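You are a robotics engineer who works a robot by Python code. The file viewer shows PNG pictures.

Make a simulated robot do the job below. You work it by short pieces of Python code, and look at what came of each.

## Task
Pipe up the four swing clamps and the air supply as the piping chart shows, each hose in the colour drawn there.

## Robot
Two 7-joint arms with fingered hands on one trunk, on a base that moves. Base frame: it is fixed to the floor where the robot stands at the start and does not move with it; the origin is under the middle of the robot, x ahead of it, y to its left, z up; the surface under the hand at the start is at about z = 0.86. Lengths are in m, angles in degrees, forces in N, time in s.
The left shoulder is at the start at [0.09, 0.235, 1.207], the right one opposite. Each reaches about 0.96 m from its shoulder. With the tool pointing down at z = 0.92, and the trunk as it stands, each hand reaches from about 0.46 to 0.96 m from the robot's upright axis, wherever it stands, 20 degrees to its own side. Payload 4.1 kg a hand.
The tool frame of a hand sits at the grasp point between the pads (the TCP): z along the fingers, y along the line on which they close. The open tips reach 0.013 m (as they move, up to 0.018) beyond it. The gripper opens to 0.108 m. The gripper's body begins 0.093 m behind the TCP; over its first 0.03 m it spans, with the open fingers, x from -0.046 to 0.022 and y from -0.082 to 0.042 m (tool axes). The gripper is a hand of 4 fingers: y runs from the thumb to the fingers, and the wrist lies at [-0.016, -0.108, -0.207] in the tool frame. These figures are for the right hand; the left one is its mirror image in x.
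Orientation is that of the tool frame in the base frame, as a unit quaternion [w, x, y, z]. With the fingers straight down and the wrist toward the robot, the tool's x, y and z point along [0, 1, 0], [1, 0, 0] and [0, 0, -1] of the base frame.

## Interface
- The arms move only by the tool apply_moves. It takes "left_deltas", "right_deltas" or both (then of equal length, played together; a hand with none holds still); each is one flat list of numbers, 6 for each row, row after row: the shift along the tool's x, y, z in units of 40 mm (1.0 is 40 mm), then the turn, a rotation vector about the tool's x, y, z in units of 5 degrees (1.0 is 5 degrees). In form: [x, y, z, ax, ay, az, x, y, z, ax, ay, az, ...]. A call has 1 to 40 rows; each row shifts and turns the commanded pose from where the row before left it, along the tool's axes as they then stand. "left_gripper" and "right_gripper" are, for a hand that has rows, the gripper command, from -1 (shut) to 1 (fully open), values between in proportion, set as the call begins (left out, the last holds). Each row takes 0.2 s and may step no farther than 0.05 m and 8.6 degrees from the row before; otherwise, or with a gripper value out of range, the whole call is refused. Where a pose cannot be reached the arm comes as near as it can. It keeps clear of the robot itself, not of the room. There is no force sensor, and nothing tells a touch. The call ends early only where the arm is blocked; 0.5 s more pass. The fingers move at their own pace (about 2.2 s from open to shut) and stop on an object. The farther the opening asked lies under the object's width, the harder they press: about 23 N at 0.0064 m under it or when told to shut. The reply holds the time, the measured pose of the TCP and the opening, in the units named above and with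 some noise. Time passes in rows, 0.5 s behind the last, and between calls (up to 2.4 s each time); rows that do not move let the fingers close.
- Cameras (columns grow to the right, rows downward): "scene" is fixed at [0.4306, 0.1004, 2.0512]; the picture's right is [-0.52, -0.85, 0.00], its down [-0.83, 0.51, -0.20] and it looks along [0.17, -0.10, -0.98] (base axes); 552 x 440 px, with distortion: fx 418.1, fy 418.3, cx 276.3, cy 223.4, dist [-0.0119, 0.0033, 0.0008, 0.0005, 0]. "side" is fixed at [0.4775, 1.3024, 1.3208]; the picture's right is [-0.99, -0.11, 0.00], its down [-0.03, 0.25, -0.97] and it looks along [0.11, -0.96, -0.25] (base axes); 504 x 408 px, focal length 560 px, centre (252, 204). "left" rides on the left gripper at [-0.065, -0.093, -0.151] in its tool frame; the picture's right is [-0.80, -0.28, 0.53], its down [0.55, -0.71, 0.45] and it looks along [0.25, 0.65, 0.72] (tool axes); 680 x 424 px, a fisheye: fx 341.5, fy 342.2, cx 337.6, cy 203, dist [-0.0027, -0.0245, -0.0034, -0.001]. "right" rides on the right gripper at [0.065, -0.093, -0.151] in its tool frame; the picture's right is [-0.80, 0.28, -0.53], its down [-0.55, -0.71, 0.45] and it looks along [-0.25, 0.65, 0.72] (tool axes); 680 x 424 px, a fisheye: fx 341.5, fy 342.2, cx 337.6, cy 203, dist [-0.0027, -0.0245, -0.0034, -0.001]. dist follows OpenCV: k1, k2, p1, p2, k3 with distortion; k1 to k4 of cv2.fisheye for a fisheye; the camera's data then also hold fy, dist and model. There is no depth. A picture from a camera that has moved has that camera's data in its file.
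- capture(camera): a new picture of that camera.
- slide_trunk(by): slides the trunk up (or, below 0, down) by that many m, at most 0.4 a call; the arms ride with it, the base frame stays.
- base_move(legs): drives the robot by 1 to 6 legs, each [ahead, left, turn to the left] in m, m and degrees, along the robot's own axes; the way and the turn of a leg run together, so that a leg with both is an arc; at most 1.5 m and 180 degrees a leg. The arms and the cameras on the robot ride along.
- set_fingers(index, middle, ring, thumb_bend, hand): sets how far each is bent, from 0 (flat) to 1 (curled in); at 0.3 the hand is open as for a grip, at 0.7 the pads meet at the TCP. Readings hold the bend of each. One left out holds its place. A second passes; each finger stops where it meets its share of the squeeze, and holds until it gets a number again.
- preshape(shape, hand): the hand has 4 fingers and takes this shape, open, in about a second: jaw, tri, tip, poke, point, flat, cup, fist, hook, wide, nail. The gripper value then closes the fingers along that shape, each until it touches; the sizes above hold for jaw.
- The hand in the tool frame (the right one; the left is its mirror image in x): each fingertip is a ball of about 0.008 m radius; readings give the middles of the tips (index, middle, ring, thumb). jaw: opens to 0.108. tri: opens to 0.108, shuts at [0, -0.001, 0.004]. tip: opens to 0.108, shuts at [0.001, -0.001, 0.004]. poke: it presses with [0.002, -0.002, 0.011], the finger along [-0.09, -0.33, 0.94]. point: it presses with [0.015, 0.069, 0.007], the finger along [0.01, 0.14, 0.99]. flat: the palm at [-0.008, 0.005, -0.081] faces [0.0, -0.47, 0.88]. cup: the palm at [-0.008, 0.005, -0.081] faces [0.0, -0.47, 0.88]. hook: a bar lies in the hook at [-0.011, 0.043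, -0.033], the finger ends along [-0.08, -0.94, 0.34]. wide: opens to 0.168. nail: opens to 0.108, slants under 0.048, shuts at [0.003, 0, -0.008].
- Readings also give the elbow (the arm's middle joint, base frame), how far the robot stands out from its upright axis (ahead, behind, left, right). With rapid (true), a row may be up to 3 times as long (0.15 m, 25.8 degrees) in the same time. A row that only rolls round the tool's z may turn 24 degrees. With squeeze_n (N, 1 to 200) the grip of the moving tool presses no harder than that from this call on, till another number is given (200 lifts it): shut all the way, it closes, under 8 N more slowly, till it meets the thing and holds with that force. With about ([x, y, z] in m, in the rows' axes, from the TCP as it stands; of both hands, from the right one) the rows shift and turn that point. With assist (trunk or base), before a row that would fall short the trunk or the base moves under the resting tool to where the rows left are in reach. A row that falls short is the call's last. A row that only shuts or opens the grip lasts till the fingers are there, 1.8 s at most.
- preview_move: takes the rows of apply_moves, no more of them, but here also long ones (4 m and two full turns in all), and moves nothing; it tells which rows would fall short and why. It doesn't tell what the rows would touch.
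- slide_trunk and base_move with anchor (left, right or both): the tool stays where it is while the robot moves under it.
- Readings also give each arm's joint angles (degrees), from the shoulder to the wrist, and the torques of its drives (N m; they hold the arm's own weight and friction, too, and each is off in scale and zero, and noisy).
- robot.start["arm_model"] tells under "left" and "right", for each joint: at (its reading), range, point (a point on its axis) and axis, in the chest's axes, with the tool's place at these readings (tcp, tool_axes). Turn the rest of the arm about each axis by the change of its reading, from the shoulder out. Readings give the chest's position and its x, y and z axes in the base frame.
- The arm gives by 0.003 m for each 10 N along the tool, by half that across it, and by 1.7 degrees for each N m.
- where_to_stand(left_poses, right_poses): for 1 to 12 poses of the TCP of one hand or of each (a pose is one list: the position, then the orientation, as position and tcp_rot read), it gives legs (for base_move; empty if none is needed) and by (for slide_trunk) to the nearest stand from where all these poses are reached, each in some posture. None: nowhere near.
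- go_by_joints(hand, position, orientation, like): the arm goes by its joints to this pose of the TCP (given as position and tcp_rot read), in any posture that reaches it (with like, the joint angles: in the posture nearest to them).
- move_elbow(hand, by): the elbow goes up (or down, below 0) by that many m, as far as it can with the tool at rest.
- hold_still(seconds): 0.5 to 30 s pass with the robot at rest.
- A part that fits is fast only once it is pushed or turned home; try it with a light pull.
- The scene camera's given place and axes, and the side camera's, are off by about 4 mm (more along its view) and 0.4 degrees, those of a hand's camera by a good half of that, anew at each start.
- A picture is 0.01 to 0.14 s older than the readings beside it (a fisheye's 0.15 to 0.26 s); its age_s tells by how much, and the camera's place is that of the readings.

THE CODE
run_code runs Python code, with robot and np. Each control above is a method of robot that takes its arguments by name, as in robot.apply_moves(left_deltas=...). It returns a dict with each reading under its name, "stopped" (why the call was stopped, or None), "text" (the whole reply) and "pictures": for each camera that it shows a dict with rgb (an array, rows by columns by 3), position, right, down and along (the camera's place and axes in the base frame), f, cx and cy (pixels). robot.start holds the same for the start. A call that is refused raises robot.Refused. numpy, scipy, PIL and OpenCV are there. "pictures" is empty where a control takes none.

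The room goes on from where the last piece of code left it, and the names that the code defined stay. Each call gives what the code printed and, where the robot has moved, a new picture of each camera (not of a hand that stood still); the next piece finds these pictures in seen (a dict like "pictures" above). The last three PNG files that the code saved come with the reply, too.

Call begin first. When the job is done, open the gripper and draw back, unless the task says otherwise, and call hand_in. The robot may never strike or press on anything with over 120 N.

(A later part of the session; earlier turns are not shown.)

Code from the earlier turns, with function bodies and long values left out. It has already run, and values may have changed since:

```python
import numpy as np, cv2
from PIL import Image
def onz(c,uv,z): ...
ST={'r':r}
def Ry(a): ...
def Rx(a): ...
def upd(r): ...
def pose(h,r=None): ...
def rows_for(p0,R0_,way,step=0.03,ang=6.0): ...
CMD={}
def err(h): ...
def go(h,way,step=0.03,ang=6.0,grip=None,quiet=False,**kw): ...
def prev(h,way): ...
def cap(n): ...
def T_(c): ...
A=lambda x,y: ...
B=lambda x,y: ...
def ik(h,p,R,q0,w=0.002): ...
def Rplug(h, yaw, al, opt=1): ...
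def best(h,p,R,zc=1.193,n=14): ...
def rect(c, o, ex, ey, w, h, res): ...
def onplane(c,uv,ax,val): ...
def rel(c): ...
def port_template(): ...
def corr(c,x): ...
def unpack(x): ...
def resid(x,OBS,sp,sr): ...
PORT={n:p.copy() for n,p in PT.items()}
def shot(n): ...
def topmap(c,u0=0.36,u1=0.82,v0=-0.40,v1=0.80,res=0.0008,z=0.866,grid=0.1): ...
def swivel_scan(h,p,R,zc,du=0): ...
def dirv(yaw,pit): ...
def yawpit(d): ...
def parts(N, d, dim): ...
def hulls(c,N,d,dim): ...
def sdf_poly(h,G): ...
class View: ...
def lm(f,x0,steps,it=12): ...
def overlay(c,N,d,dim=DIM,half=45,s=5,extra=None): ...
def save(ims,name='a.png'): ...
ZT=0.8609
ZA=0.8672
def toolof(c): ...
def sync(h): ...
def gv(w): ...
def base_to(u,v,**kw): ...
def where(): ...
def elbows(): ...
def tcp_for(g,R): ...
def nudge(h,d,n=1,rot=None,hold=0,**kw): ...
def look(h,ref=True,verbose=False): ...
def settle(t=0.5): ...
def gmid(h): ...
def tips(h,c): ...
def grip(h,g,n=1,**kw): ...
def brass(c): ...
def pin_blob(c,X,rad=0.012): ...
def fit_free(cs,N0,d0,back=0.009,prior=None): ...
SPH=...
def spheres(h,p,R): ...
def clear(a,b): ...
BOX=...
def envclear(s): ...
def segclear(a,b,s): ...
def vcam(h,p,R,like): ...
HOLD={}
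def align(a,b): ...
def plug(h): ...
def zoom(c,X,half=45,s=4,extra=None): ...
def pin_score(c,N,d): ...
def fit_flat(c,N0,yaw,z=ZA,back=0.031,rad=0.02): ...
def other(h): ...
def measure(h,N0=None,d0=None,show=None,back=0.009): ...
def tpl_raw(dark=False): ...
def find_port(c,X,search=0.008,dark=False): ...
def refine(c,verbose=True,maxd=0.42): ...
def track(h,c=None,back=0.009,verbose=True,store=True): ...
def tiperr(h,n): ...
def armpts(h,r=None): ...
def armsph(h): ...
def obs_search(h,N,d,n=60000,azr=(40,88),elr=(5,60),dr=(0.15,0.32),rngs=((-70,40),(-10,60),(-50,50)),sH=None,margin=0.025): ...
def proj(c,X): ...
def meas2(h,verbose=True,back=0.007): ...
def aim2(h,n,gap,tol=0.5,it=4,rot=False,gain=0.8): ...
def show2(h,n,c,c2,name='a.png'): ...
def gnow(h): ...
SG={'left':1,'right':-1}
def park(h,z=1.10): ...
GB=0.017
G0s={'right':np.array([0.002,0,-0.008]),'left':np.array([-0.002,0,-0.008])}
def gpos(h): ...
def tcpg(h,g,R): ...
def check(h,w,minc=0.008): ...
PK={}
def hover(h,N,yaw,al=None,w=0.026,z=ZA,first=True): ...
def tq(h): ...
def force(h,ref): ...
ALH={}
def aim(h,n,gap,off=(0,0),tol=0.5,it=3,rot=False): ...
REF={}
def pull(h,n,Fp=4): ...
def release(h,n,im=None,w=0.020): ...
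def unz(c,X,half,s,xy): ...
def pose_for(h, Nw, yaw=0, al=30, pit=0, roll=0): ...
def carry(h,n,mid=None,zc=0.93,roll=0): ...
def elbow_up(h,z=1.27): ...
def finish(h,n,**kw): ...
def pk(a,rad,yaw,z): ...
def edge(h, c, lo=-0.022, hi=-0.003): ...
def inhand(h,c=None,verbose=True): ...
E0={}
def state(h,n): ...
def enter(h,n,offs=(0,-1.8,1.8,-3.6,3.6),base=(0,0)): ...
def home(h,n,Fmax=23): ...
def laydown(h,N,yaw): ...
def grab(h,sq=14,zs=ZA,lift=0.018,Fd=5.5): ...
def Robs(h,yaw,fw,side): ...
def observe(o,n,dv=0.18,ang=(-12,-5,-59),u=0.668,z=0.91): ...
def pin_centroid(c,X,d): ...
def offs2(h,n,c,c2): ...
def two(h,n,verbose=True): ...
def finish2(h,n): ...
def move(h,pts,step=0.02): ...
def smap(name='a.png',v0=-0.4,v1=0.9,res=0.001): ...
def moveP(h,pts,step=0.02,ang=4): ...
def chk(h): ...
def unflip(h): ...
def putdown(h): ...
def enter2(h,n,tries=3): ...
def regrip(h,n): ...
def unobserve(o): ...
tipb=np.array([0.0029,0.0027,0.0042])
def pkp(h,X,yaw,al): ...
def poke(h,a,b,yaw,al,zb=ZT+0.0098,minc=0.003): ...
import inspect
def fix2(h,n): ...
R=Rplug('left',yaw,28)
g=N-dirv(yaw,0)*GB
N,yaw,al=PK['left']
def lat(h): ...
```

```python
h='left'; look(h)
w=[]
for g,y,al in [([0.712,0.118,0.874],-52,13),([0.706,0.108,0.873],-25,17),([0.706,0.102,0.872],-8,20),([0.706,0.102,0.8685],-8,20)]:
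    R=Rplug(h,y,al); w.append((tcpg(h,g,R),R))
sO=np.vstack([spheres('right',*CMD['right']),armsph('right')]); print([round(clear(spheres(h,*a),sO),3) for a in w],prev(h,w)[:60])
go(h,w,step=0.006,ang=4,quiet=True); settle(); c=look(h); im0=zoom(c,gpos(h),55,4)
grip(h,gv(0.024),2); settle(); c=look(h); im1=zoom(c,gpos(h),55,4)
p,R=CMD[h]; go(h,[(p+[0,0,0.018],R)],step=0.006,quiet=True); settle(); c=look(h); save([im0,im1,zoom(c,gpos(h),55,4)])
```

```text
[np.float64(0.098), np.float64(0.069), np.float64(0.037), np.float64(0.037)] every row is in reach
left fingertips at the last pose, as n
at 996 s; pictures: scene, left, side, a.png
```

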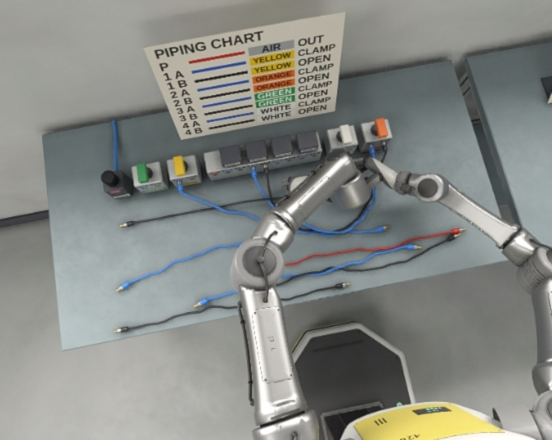

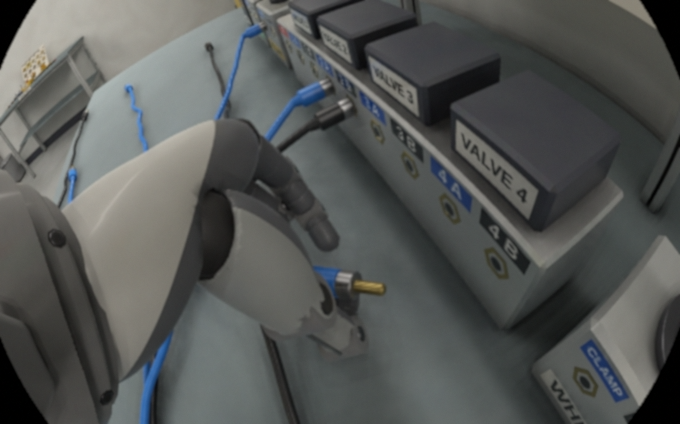

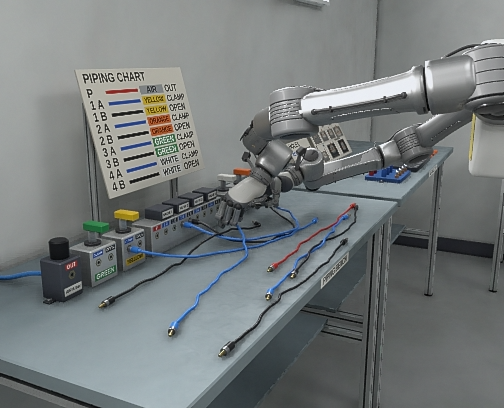

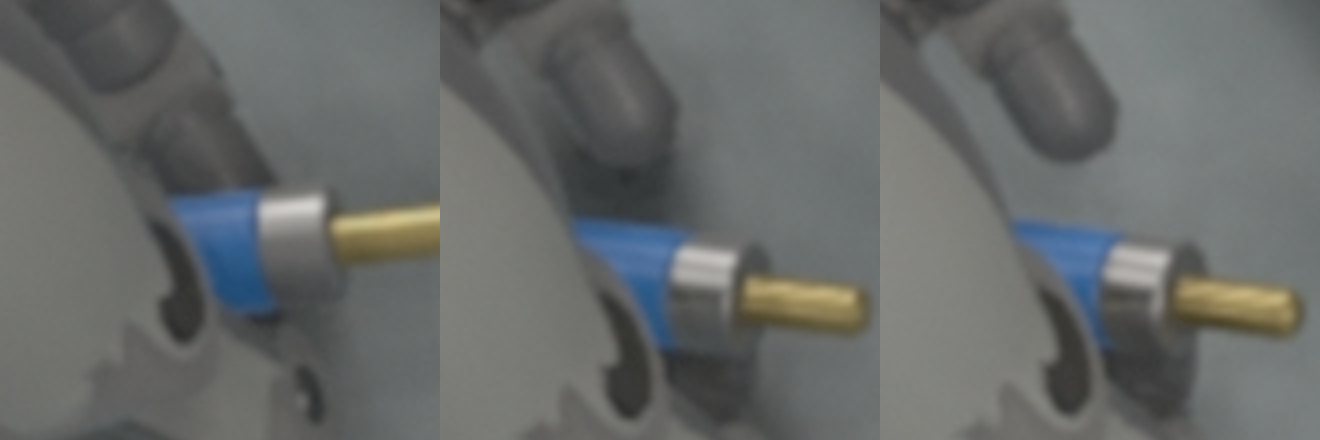

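```python
p,R=CMD[h]; go(h,[(p+[0,0,-0.014],R)],step=0.006,quiet=True); settle()
grip(h,gv(0.052),4); settle(); c=look(h); im0=zoom(c,gpos(h),75,3); print(ST['r']['left_fingertips'])
save([im0])
```

```text
[[-0.0001, 0.0326, -0.0039], [0.0098, -0.004, -0.051], [0.0271, -0.0075, -0.0605], [0.0018, -0.0332, -0.0072]]
at 1002 s; pictures: scene, left, side, a.png
```

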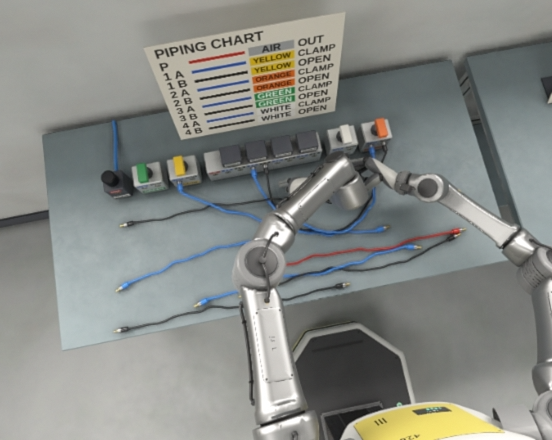

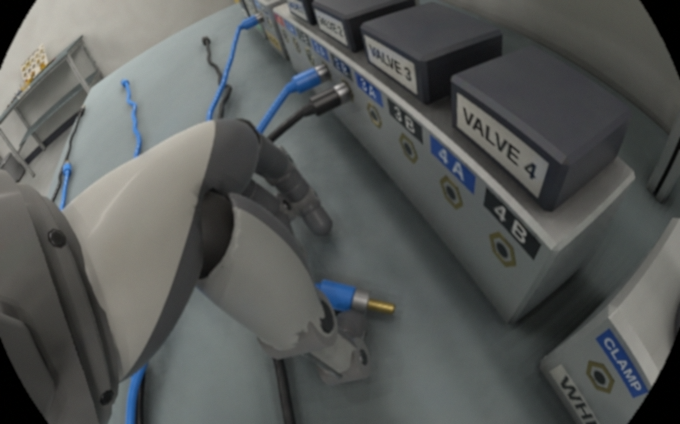

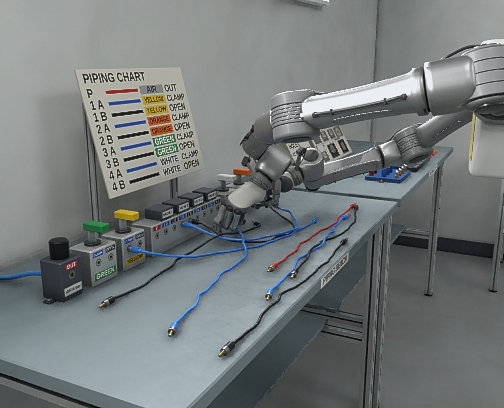

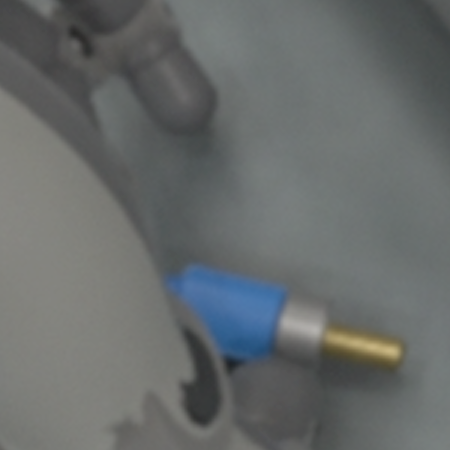

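```python
p,R=CMD[h]; go(h,[(p+[-0.001,-0.008,0.002],R),(p+[-0.002,-0.01,0.03],R)],step=0.006,quiet=True); settle(); c=look(h)
b=pin_blob(c,np.array([0.72,0.075,ZA]),0.03); X=onz(c,b,ZA)[0]; N,yaw,q=fit_flat(c,X-dirv(-35,0)*0.007,-35); print(N,yaw,q)
save([overlay(c,N,dirv(yaw,0),half=55,s=4)],'b.png')
c2=look('right'); Image.fromarray(topmap(c2,0.55,0.80,-0.05,0.35,0.0005,grid=0.05)).save('a.png')
```

```text
[0.7062 0.071  0.8672] -50.871226683320415 0.51
at 1006 s; pictures: scene, left, side, b.png, a.png
```

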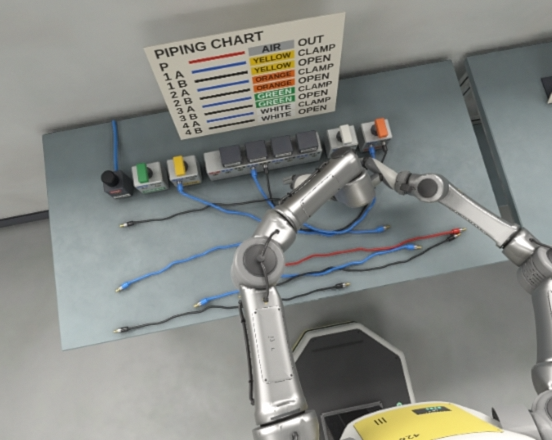

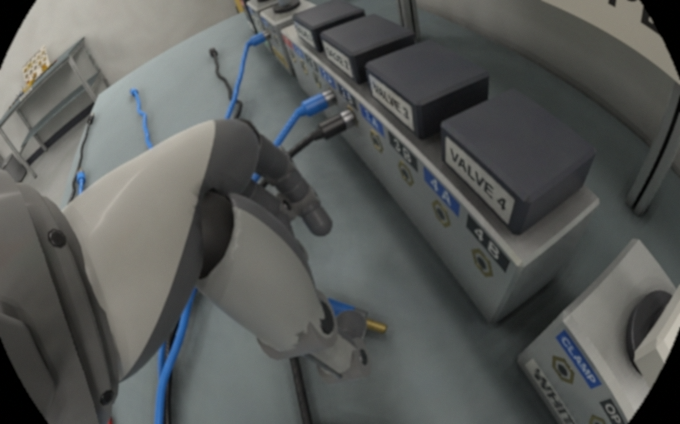

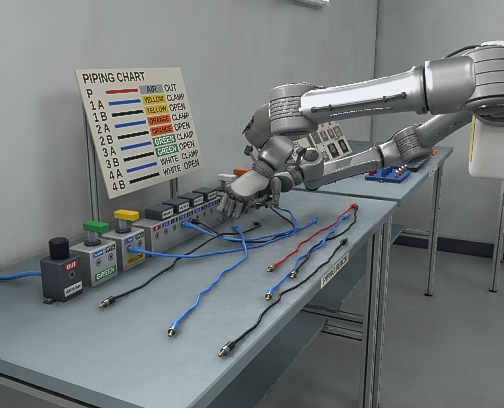

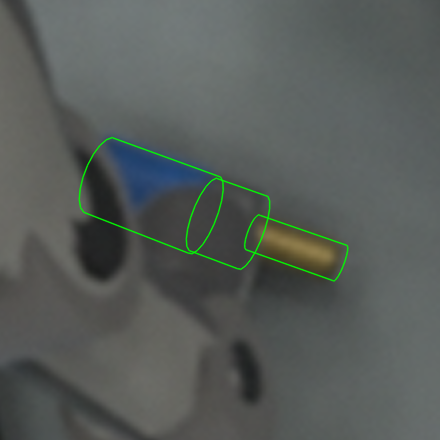

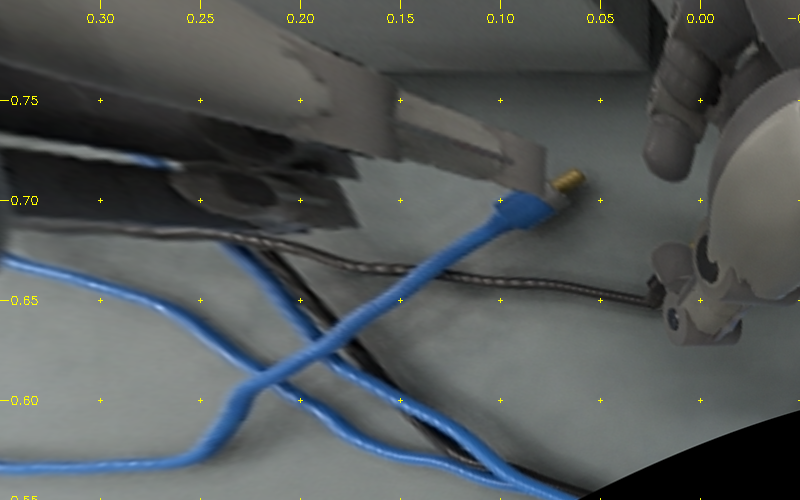

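```python
look('right',False); p,R=CMD['right']; go('right',[(p+[-0.005,-0.05,0.03],R)],quiet=True)
look(h,False); p,R=CMD[h]; go(h,[(p+[-0.02,0,0.06],R)],quiet=True)
upd(robot.preshape(shape='poke',hand='left')); settle(); print(ST['r']['left_fingertips'],tipb)
sO=np.vstack([spheres('right',*CMD['right']),armsph('right')])
for y in(-60,-80): print([round(clear(spheres(h,*pkp(h,[u_,0.042,0.871],y,5)),sO),3) for u_ in(0.678,0.63)],envclear(spheres(h,*pkp(h,[0.678,0.042,0.871],y,5))).round(3))
poke(h,[0.678,0.042],[0.632,0.046],-70,5)
c=look(h); Image.fromarray(topmap(c,0.55,0.80,-0.10,0.30,0.0005,grid=0.05)).save('a.png')
```

```text
[[-0.0029, 0.0, 0.0029], [0.0098, -0.0039, -0.0511], [0.0261, -0.007, -0.0604], [-0.0059, -0.0043, -0.0435]] [0.0029 0.0027 0.0042]
[np.float64(0.055), np.float64(0.072)] [0.013 0.014 0.021 0.045 0.05  0.018 0.038 0.068 0.043 0.049 0.062 0.072 0.102 0.129 0.147 0.133 0.156]
[np.float64(0.079), np.float64(0.095)] [0.013 0.014 0.021 0.045 0.045 0.018 0.038 0.068 0.043 0.049 0.052 0.064 0.102 0.129 0.147 0.153 0.172]
[0.6785 0.042  0.8707]
at 1020 s; pictures: scene, right, left, side, a.png
```

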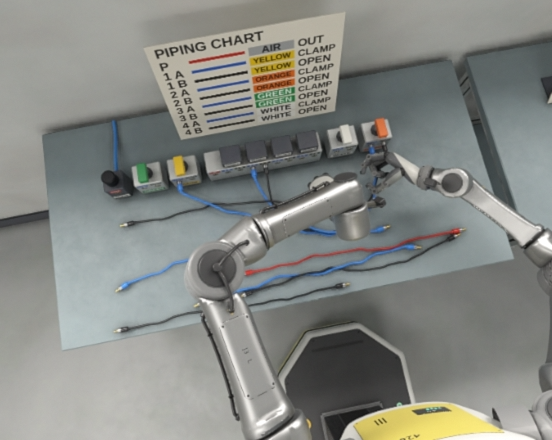

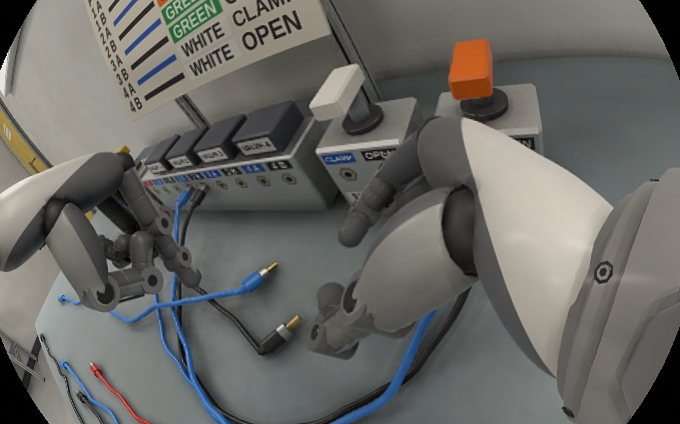

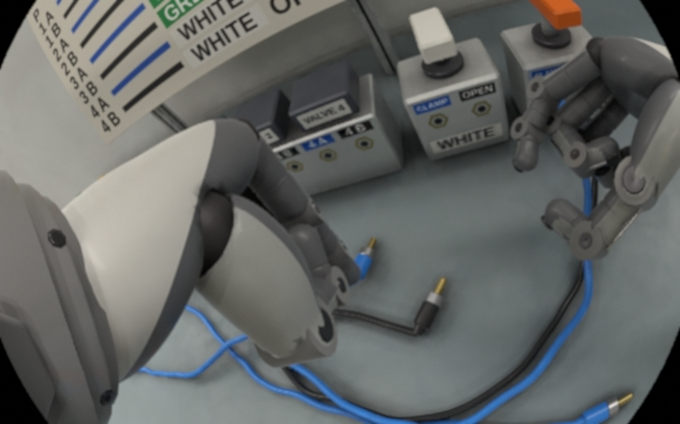

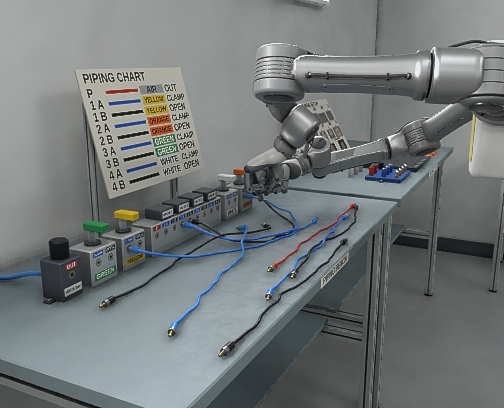

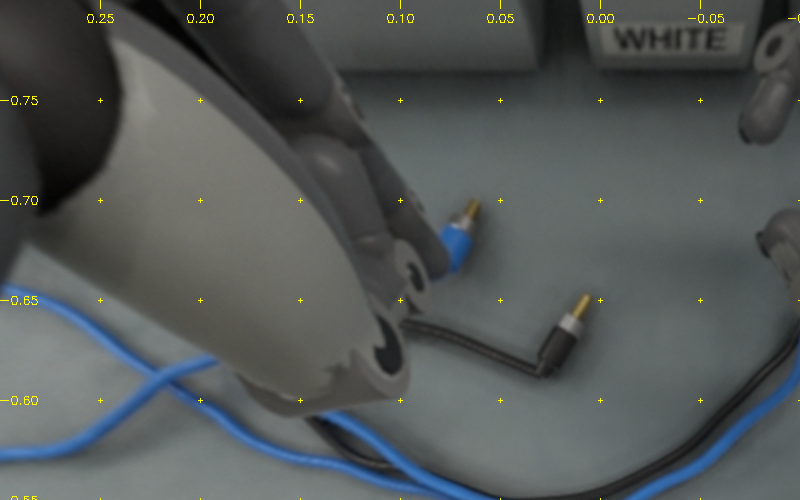

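```python
upd(robot.preshape(shape='nail',hand='left')); grip('left',gv(0.023),2)
sO=np.vstack([spheres('right',*CMD['right']),armsph('right')]); R=Rplug(h,-25,28); print(clear(spheres(h,tcpg(h,[0.675,0.073,0.867],R),R),sO))
hover('left',[0.689,0.066],-27,w=0.023)
```

```text
0.07622916821192428
far fit [0.6901 0.0659 0.8672] -27.8 0.25
Traceback (most recent call last):
  File "code116", line 4, in <module>
    hover('left',[0.689,0.066],-27,w=0.023)
    ~~~~~^^^^^^^^^^^^^^^^^^^^^^^^^^^^^^^^^^
  File "code46", line 21, in hover
    if q<0.35: save([im0]); raise Exception('bad fit')
                            ^^^^^^^^^^^^^^^^^^^^^^^^^^
Exception: bad fit
at 1026 s; pictures: scene, left, side, a.png
```

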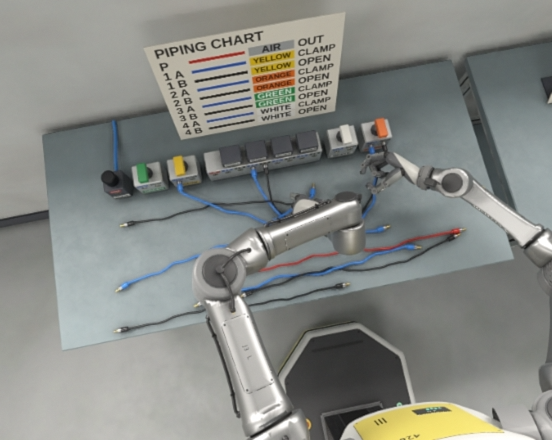

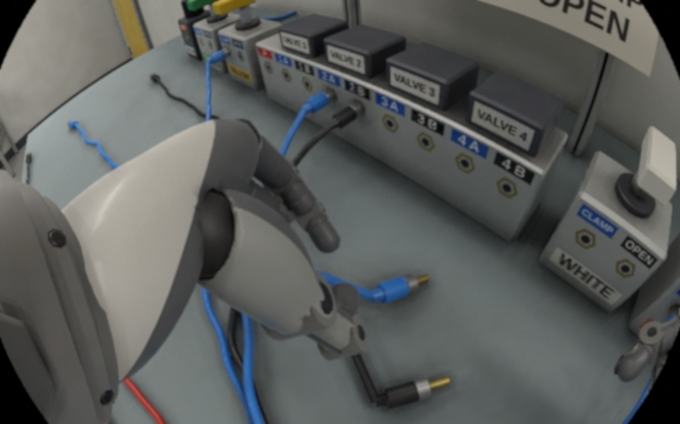

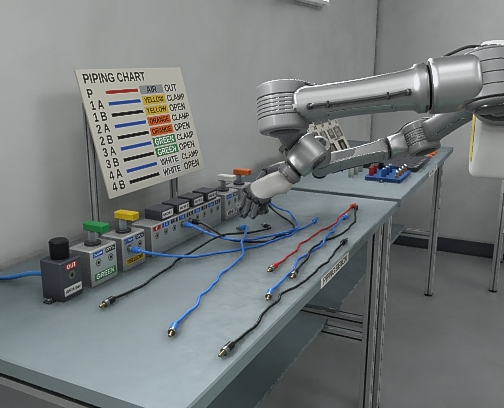

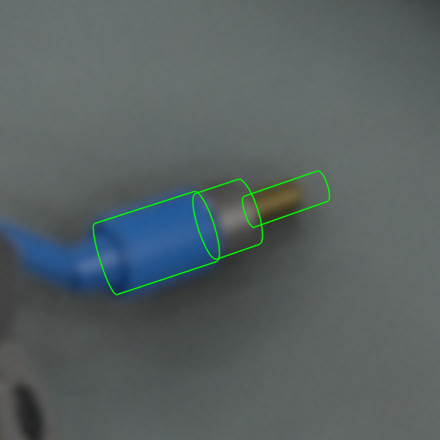

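```python
c=look('left'); c2=look('right')
best_=[]
for pit in(-10,-20,-30):
    z=ZT+0.0028+0.014*np.sin(np.radians(-pit))
    r_=fit_free([c,c2],np.array([0.688,0.066,max(z,ZA)]),dirv(-28,pit),back=0.026); print(r_[0],yawpit(r_[1]),r_[2:] )
    best_.append(r_)
Nf,df=best_[1][:2]; save([overlay(c,Nf,df,half=45,s=5),overlay(c2,Nf,df,half=45,s=5)])
```

```text
[0.6883 0.0677 0.866 ] (np.float64(-17.89140800778212), np.float64(-18.197979471286303)) (4.95970012685451,)
[0.6883 0.0677 0.866 ] (np.float64(-17.96605660502887), np.float64(-18.19266071008367)) (4.974059623693898,)
[0.6883 0.0677 0.866 ] (np.float64(-17.937808225074587), np.float64(-18.18208196373026)) (4.970211929015225,)
at 1026 s; pictures: a.png
```

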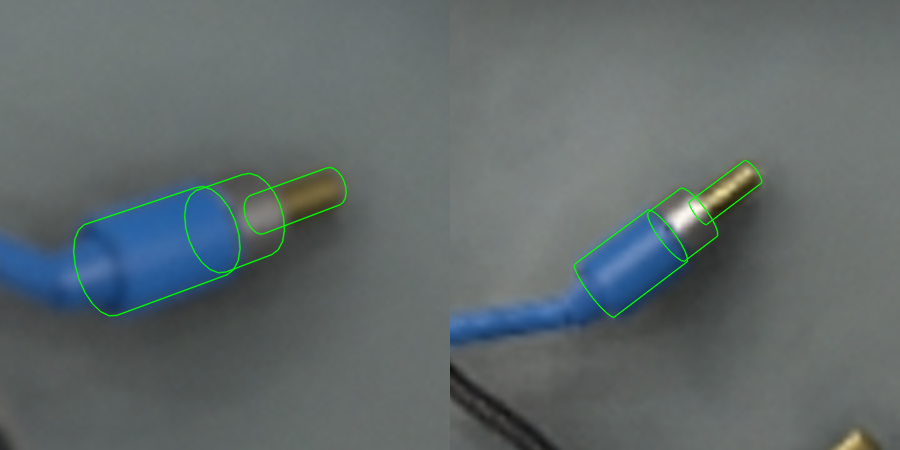

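```python
def grab3(h,N,d,sq=5,lift=0.006,rel=28,dz=0.0,w=0.023):
    yaw,pit=yawpit(d); R=Rplug(h,yaw,rel+pit); g=N-d*GB+[0,0,dz]; ALH[h]=rel; look(h)
    go(h,[(tcpg(h,g+[0,0,0.03],R),R),(tcpg(h,g+[0,0,0.012],R),R)],step=0.015,quiet=True,grip=gv(w)); settle(); c=look(h); ref=tq(h)
    im0=overlay(c,N,d,half=50,s=4,extra=tips(h,c))
    go(h,[(tcpg(h,g,R),R)],step=0.006,quiet=True); settle(); look(h); e=gpos(h)-g
    if np.abs(e).max()>0.0006: nudge(h,-e*0.8); settle(); look(h)
    print('down',((gpos(h)-g)*1000).round(1),'F',force(h,ref).round(1)); c=look(h); im1=overlay(c,N,d,half=50,s=4,extra=tips(h,c))
    r=grip(h,-1,3,squeeze_n=sq); settle(); look(h); print('shut w',r[h+'_grip_width'],((gpos(h)-g)*1000).round(1))
    p,R=CMD[h]; go(h,[(p+[0,0,lift],R)],step=0.006,quiet=True); settle()
    sx=-SG[h]; a=np.radians(rel); f=np.array([sx*np.cos(a),0,np.sin(a)]); HOLD[h]=(G0s[h]+f*GB+[0,-0.0005,0.001],f)
    c,q=inhand(h); save([im0,im1,overlay(c,*plug(h),half=50,s=4,extra=tips(h,c))],'b.png'); return q
q=grab3('left',Nf,df,sq=5)
print(lat('left'))
for k in range(2): settle(2.5); print(5,lat('left'))
```

```text
down [ 0.1  0.8 -0.5] F [ 0.1  0.3 -0.3]
shut w 0.0093 [ 0.1  0.8 -0.6]
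inhand ahead,y,up mm [17.6  0.9  0.1] yaw,pit [1.8 0.1] iou 0.67 w 0.0099 edge [-8.2  1.1]
(0.54, 0.0, 0.0099, array([-2.1, -1.3, -8.2]), 0.68, None)
5 (0.55, -0.0, 0.0099, array([-2.1, -1.3, -8.2]), 0.68, None)
5 (0.66, -0.0, 0.01, array([-2.1, -1.3, -8.2]), 0.68, None)
at 1039 s; pictures: scene, left, side, b.png
```

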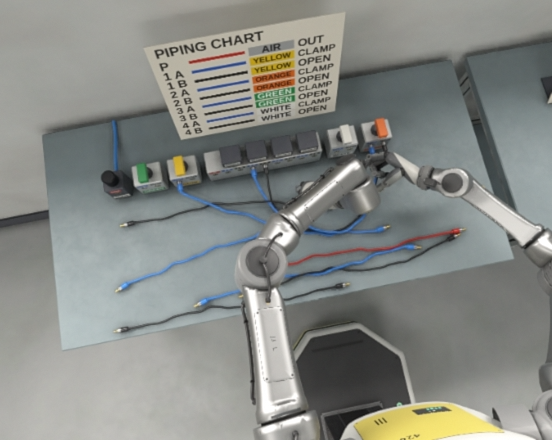

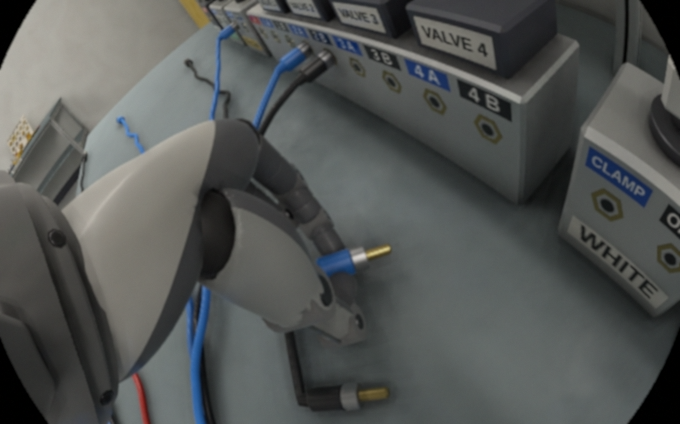

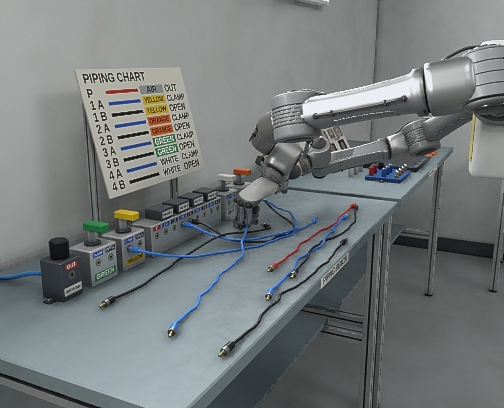

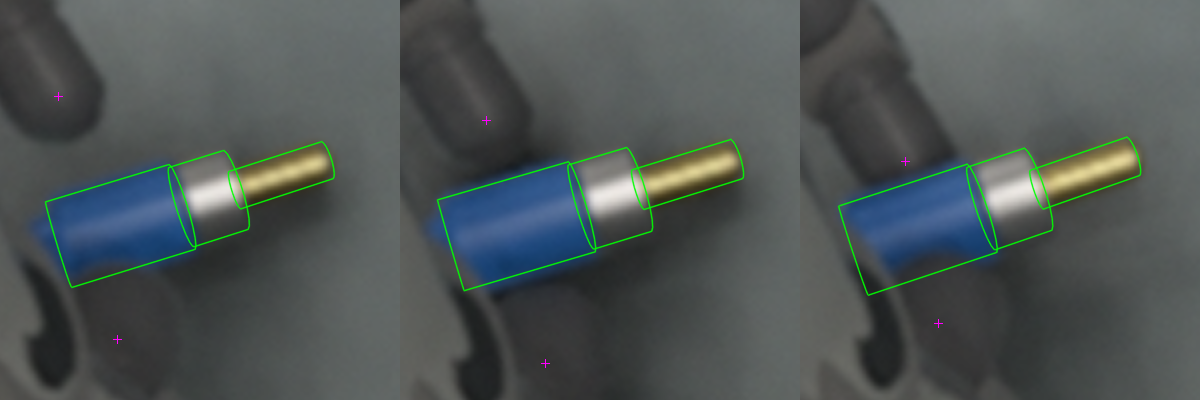

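```python
def pin_centroid(c,X,d):
    uv=proj(c,[X,X+d*0.004]); e=uv[1]-uv[0]; px=c['f']/np.linalg.norm(X-c['position']); L=np.linalg.norm(e)/0.004; e/=np.linalg.norm(e); nn=np.array([e[1],-e[0]])
    I=c['rgb'].astype(np.float32); b=((I[...,0]+I[...,1])/2-I[...,2])/(I.mean(2)+25)
    s=np.linspace(-0.002,0.0045,12)*L; t=np.linspace(-0.008,0.008,65)*px
    G=(uv[0]+s[:,None,None]*e+t[None,:,None]*nn).astype(np.float32); pr=cv2.remap(b,G[...,0],G[...,1],cv2.INTER_LINEAR).mean(0)
    base=np.percentile(pr,15); w=np.clip((pr-base)/(pr.max()-base)-0.3,0,0.45); i=pr.argmax(); lab=np.cumsum(w==0); w=w*(lab==lab[i])
    return uv[0]+nn*(w@t)/w.sum(),nn,pr.max()-base
n='3A'
carry('left',n,mid=[[0.70,0.11,0.92,-8]],zc=0.922,roll=-3); print(lat('left'))
aim(h,n,0.008,rot=True,it=1)
look('right',False); R=Robs('right',-6,-5,-59); go('right',[([0.668,PORT[n][1]-0.175,0.91],R)],quiet=True); settle()
c,c2,q=fix2(h,n); show2(h,n,c,c2,'a.png'); print(tiperr(h,n).round(1),np.round(yawpit(plug(h)[1]),1))
```

```text
left ['1A', '1B', '3A', '3B', '4A'] shift mm [0.6 0.4 0.4] deg [0.04 0.03 0.02] res 0.42
inhand ahead,y,up mm [17.6  0.9  0.1] yaw,pit [1.6 0.1] iou 0.81 w 0.0099 edge [-8.2  1.2]
tip [-11.   -0.8  -0.6] [0.448 0.303 1.21 ] [77.5, 25.2, -84.5, 64.0, -136.1, 94.7, -22.9]
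(0.45, 0.0, 0.0099, array([-2.3, -0.6, -8. ]), 0.77, None)
  aim 1 [-7.5  0.6  1.3] [ 0.  -0.2]
inhand ahead,y,up mm [17.5  1.   0.2] yaw,pit [1.2 0.1] iou 0.77 w 0.0101 edge [-8.2  1.1]
 fix2 along ray mm -1.7 two [-0.3  2.9] q 0.77 0.48
 fix2 along ray mm -0.1 two [-0.3  2.9] q 0.77 0.48
[-7.8 -0.3  2.9] [-0.2 -0.1]
at 1046 s; pictures: scene, right, left, side, c.png, a.png
```

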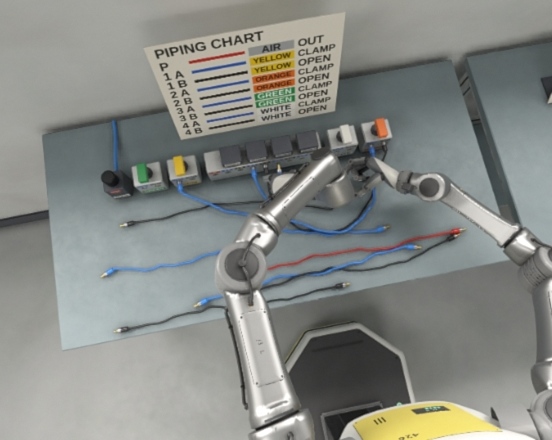

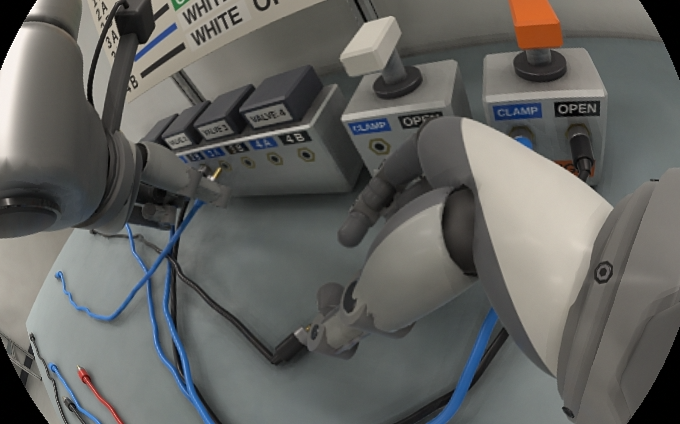

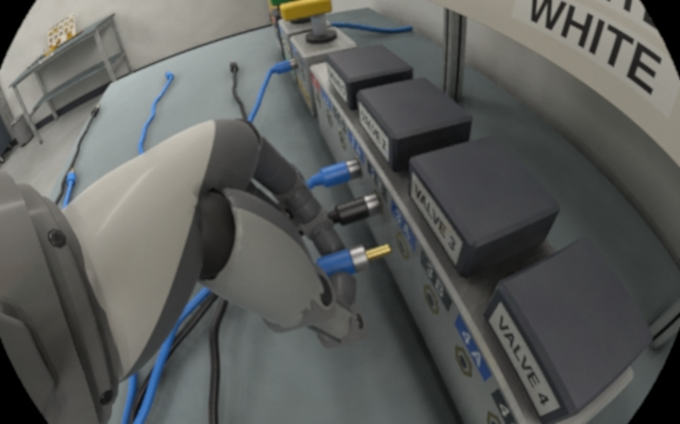

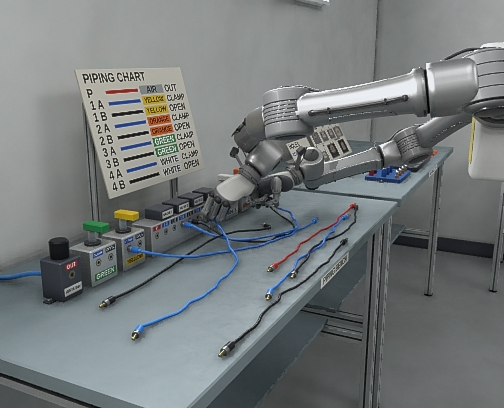

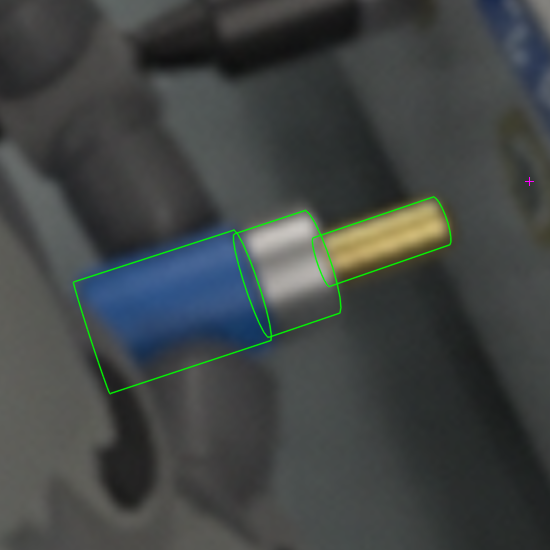

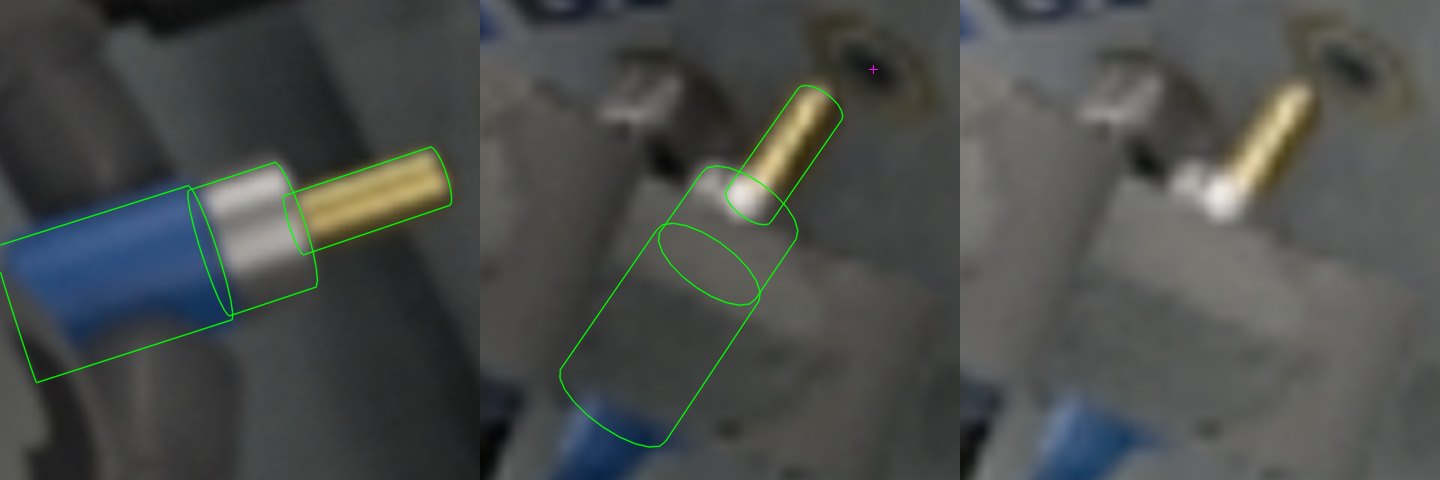

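```python
def enter3(h,n,sq=9,obs=True):
    aim(h,n,0.0055,tol=0.45,it=3)
    if obs:
        c,c2,q=fix2(h,n); show2(h,n,c,c2,'e.png')
    else: c=look(h)
    e0=tiperr(h,n); print('  before',e0.round(1))
    if np.abs(e0[1:]).max()>0.6: aim(h,n,0.004,tol=0.5,it=2); e0=tiperr(h,n)
    REF[h]=tq(h); E0[h]=edge(h,look(h),-0.012,-0.004)[0]
    for k in range(4):
        nudge(h,[(0.0025-e0[0]/1000) if k==0 else 0.0018,0,0],n=4 if k==0 else 2,squeeze_n=sq); settle(); c,F,e,sl,dep,g=state(h,n); print('  in',e.round(1),'F',F.round(1),'slip',round(sl,1),'depth',round(dep,1),'w',ST['r'][h+'_grip_width'])
        if dep>3.0 and sl<1.3 and F[0]<7.5: save([overlay(c,*plug(h),half=38,s=5,extra=[PORT[n]])],'c.png'); return True
        if F[0]>5.8 or sl>1.5: break
    save([overlay(c,*plug(h),half=38,s=5,extra=[PORT[n]])],'c.png')
    nudge(h,[-0.006-e[0]/1000-max(F[0],0)/3500,0,0],n=3,squeeze_n=5); settle(); look(h); return False
ok=enter3(h,n); print(ok)
if ok: ok=finish2(h,n)
```

```text
aim 3 [-5.4  0.9  0.1] [-0.1 -0.1]
inhand ahead,y,up mm [17.5  0.9  0.1] yaw,pit [1.5 0.1] iou 0.77 w 0.01 edge [-8.2  1.2]
 fix2 along ray mm -2.0 two [0.8 0.3] q 0.77 0.46
 fix2 along ray mm -0.1 two [0.8 0.3] q 0.77 0.47
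  before [-5.5  0.8  0.3]
  aim 1 [-3.1 -0.2  0.2] [ 0.2 -0.1]
  in [ 0.5  0.5 -0.3] F [ 3.4  0.3 -1.5] slip 0.0 depth 0.5 w 0.0094
  in [1.7 0.3 0. ] F [ 7.4  1.5 -2.9] slip 0.0 depth 1.7 w 0.0091
False
at 1055 s; pictures: scene, left, side, e.png, c.png
```

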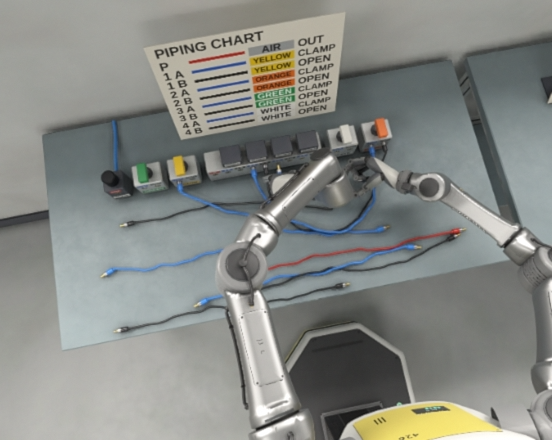

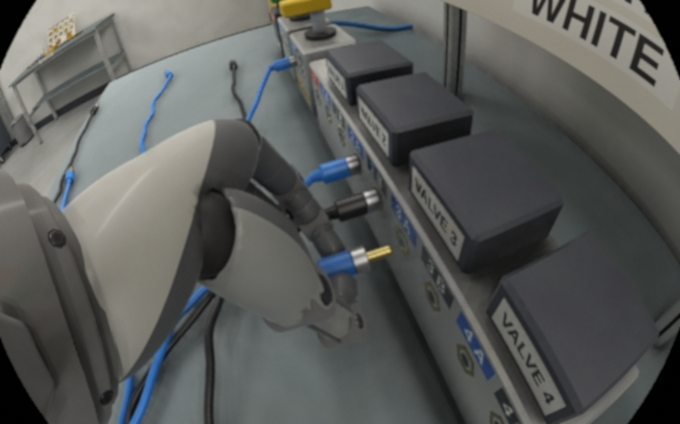

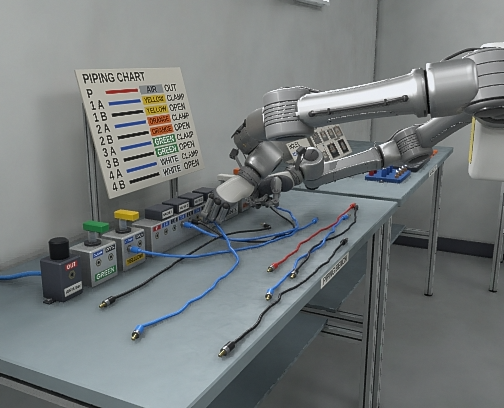

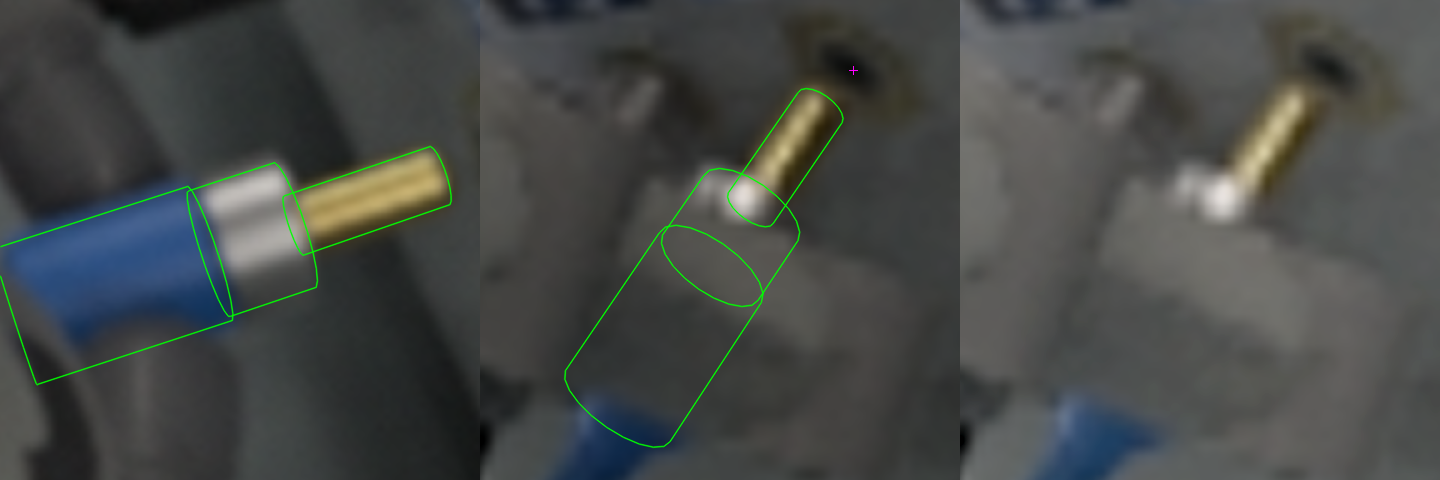

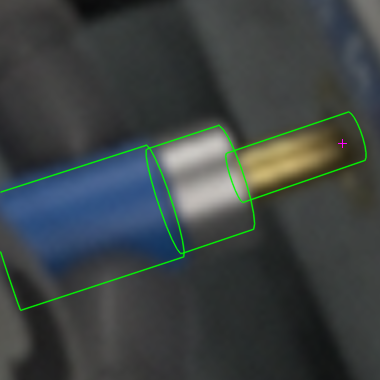

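```python
look(h); sO=np.vstack([spheres('right',*CMD['right']),armsph('right')])
w=[pose_for(h,PORT[n]+[-0.024,0,0],0,28,roll=-13)]; w2=[pose_for(h,PORT[n],0,28,roll=-13)]
print(clear(spheres(h,*w[0]),sO),clear(spheres(h,*w2[0]),sO),envclear(spheres(h,*w2[0])).round(3),prev(h,w+w2)[:50])
go(h,w,step=0.008,ang=3,quiet=True); settle(); look(h); h0=HOLD[h]; print(lat(h)); HOLD[h]=h0
def enter3(h,n,sq=9,obs=True):
    aim(h,n,0.0055,tol=0.45,it=2)
    if obs:
        c,c2,q=fix2(h,n); show2(h,n,c,c2,'e.png')
    else: c=look(h)
    e0=tiperr(h,n); print('  before',e0.round(1))
    if np.abs(e0[1:]).max()>0.6: aim(h,n,0.004,tol=0.5,it=2); e0=tiperr(h,n)
    REF[h]=tq(h); E0[h]=edge(h,look(h),-0.012,-0.004)[0]
    for k in range(4):
        nudge(h,[(0.0025-e0[0]/1000) if k==0 else 0.0018,0,0],n=4 if k==0 else 2,squeeze_n=sq); settle(); c,F,e,sl,dep,g=state(h,n); print('  in',e.round(1),'F',F.round(1),'slip',round(sl,1),'depth',round(dep,1),'w',ST['r'][h+'_grip_width'])
        if dep>3.0 and sl<1.3 and F[0]<7.5: save([overlay(c,*plug(h),half=38,s=5,extra=[PORT[n]])],'c.png'); return True
        if F[0]>6.5 or sl>1.5: break
    ims=[overlay(c,*plug(h),half=38,s=5,extra=[PORT[n]])]
    if obs: ims.append(zoom(look(other(h)),PORT[n],19,10))
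    save(ims,'c.png')
    nudge(h,[-0.006-e[0]/1000-max(F[0],0)/3500,0,0],n=3,squeeze_n=5); settle(); look(h); return False
ok=enter3(h,n,obs=False); print(ok)
if ok: ok=finish2(h,n)
```

```text
0.05334433453257467 0.05230752744491776 [0.007 0.01  0.009 0.018 0.034 0.015 0.021 0.035 0.028 0.048 0.051 0.042 0.06  0.075 0.067 0.046 0.07 ] every row is in reach
left fingertips at the last 
(-0.05, 0.0, 0.0071, array([-2. , -1.1, -8. ]), 0.78, None)
  aim 2 [-6.2  0.1 -0.5] [-0.   0.3]
  before [-6.2  0.2 -0.6]
  in [0.3 0.6 0.8] F [6.3 0.  0.2] slip 0.4 depth -0.1 w 0.007
  in [ 5.3 -0.3  0.3] F [ 1.9 -0.1 -0.7] slip 5.4 depth -0.1 w 0.0048
False
at 1064 s; pictures: scene, left, side, c.png
```

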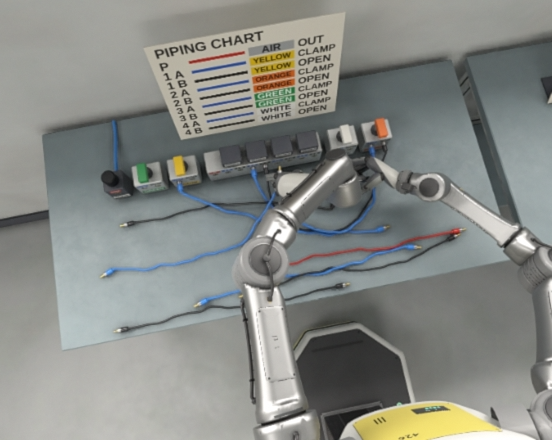

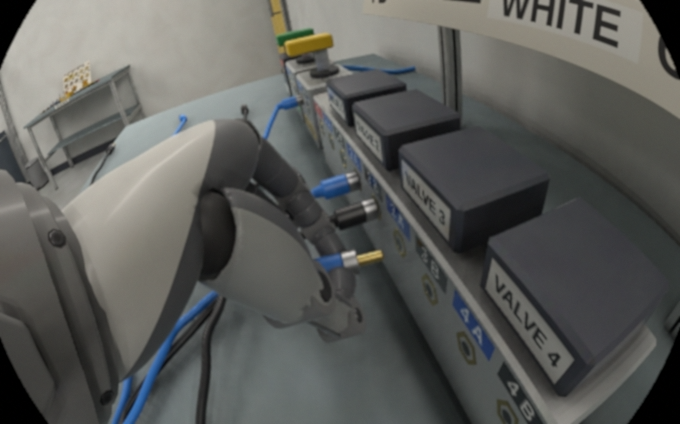

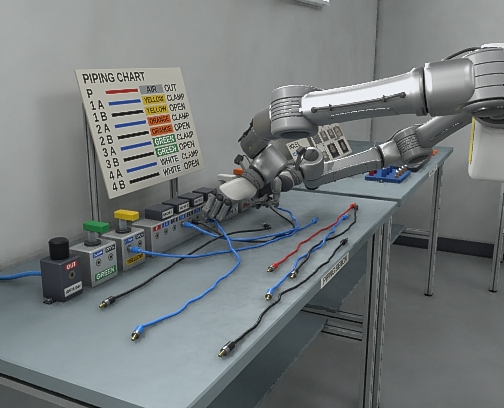

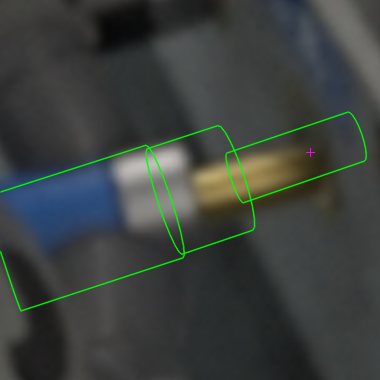

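```python
c=look(h); c2=look('right'); print(ST['r']['left_fingertips'],ST['r']['left_grip_width'],{k:v for k,v in ST['r'].items() if 'bend' in k or 'finger' in k})
HOLD[h]=(HOLD[h][0]-HOLD[h][1]*0.005,HOLD[h][1]); c,q=track(h,c); N_,d_=plug(h)
r_=fit_free([c,c2],N_,d_,back=0.003); print(((r_[0]-gpos(h))*1000).round(1),yawpit(r_[1]),r_[2])
save([overlay(c,*r_[:2],half=45,s=5,extra=tips(h,c)),overlay(c2,*r_[:2],half=22,s=10),zoom(c2,r_[0],22,10)])
```

```text
[[-0.0039, 0.0081, -0.0071], [0.0093, -0.0025, -0.062], [0.0271, -0.0046, -0.0699], [-0.0023, -0.0108, -0.0093]] 0.0037 {'left_bend': [0.73, 1.0, 1.0, 0.3], 'left_fingertips': [[-0.0039, 0.0081, -0.0071], [0.0093, -0.0025, -0.062], [0.0271, -0.0046, -0.0699], [-0.0023, -0.0108, -0.0093]], 'right_bend': [0.69, 0.93, 0.95, 0.3], 'right_fingertips': [[0.0011, 0.0209, -0.0076], [-0.0096, -0.0036, -0.0515], [-0.0277, -0.0084, -0.0598], [0.0, -0.021, -0.0088]]}
track dN [-0.1 -1.2  0. ] rot 4.6 iou 0.75 e 3.9 w 0.0037
[11.  -2.4  1.9] (np.float64(-1.9712779688909063), np.float64(-4.084689418935708)) 3.595300470165367
Traceback (most recent call last):
  File "code122", line 5, in <module>
    save([overlay(c,*r_[:2],half=45,s=5,extra=tips(h,c)),overlay(c2,*r_[:2],half=22,s=10),zoom(c2,r_[0],22,10)])
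    ~~~~^^^^^^^^^^^^^^^^^^^^^^^^^^^^^^^^^^^^^^^^^^^^^^^^^^^^^^^^^^^^^^^^^^^^^^^^^^^^^^^^^^^^^^^^^^^^^^^^^^^^^^^^
  File "code14", line 74, in save
    def save(ims,name='a.png'): Image.fromarray(np.hstack(ims)).save(name)
                                                ~~~~~~~~~^^^^^
ValueError: all the input array dimensions except for the concatenation axis must match exactly, but along dimension 0, the array at index 0 has size 450 and the array at index 1 has size 440
at 1064 s; pictures: none, as the robot has not moved
```

```python
def save(ims,name='a.png'):
    H=max(i.shape[0] for i in ims); Image.fromarray(np.hstack([np.pad(i,((0,H-i.shape[0]),(0,0),(0,0))) for i in ims])).save(name)
save([overlay(c,*r_[:2],half=45,s=5,extra=tips(h,c)),overlay(c2,*r_[:2],half=22,s=10),zoom(c2,r_[0],22,10)])
save([zoom(c,r_[0]-r_[1]*0.01,45,9)],'b.png')
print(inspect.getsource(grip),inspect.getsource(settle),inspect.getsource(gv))
```

```text
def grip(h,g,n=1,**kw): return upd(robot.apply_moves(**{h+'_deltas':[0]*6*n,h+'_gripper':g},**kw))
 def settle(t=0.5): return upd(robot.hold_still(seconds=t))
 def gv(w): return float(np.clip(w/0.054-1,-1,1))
at 1064 s; pictures: a.png, b.png
```

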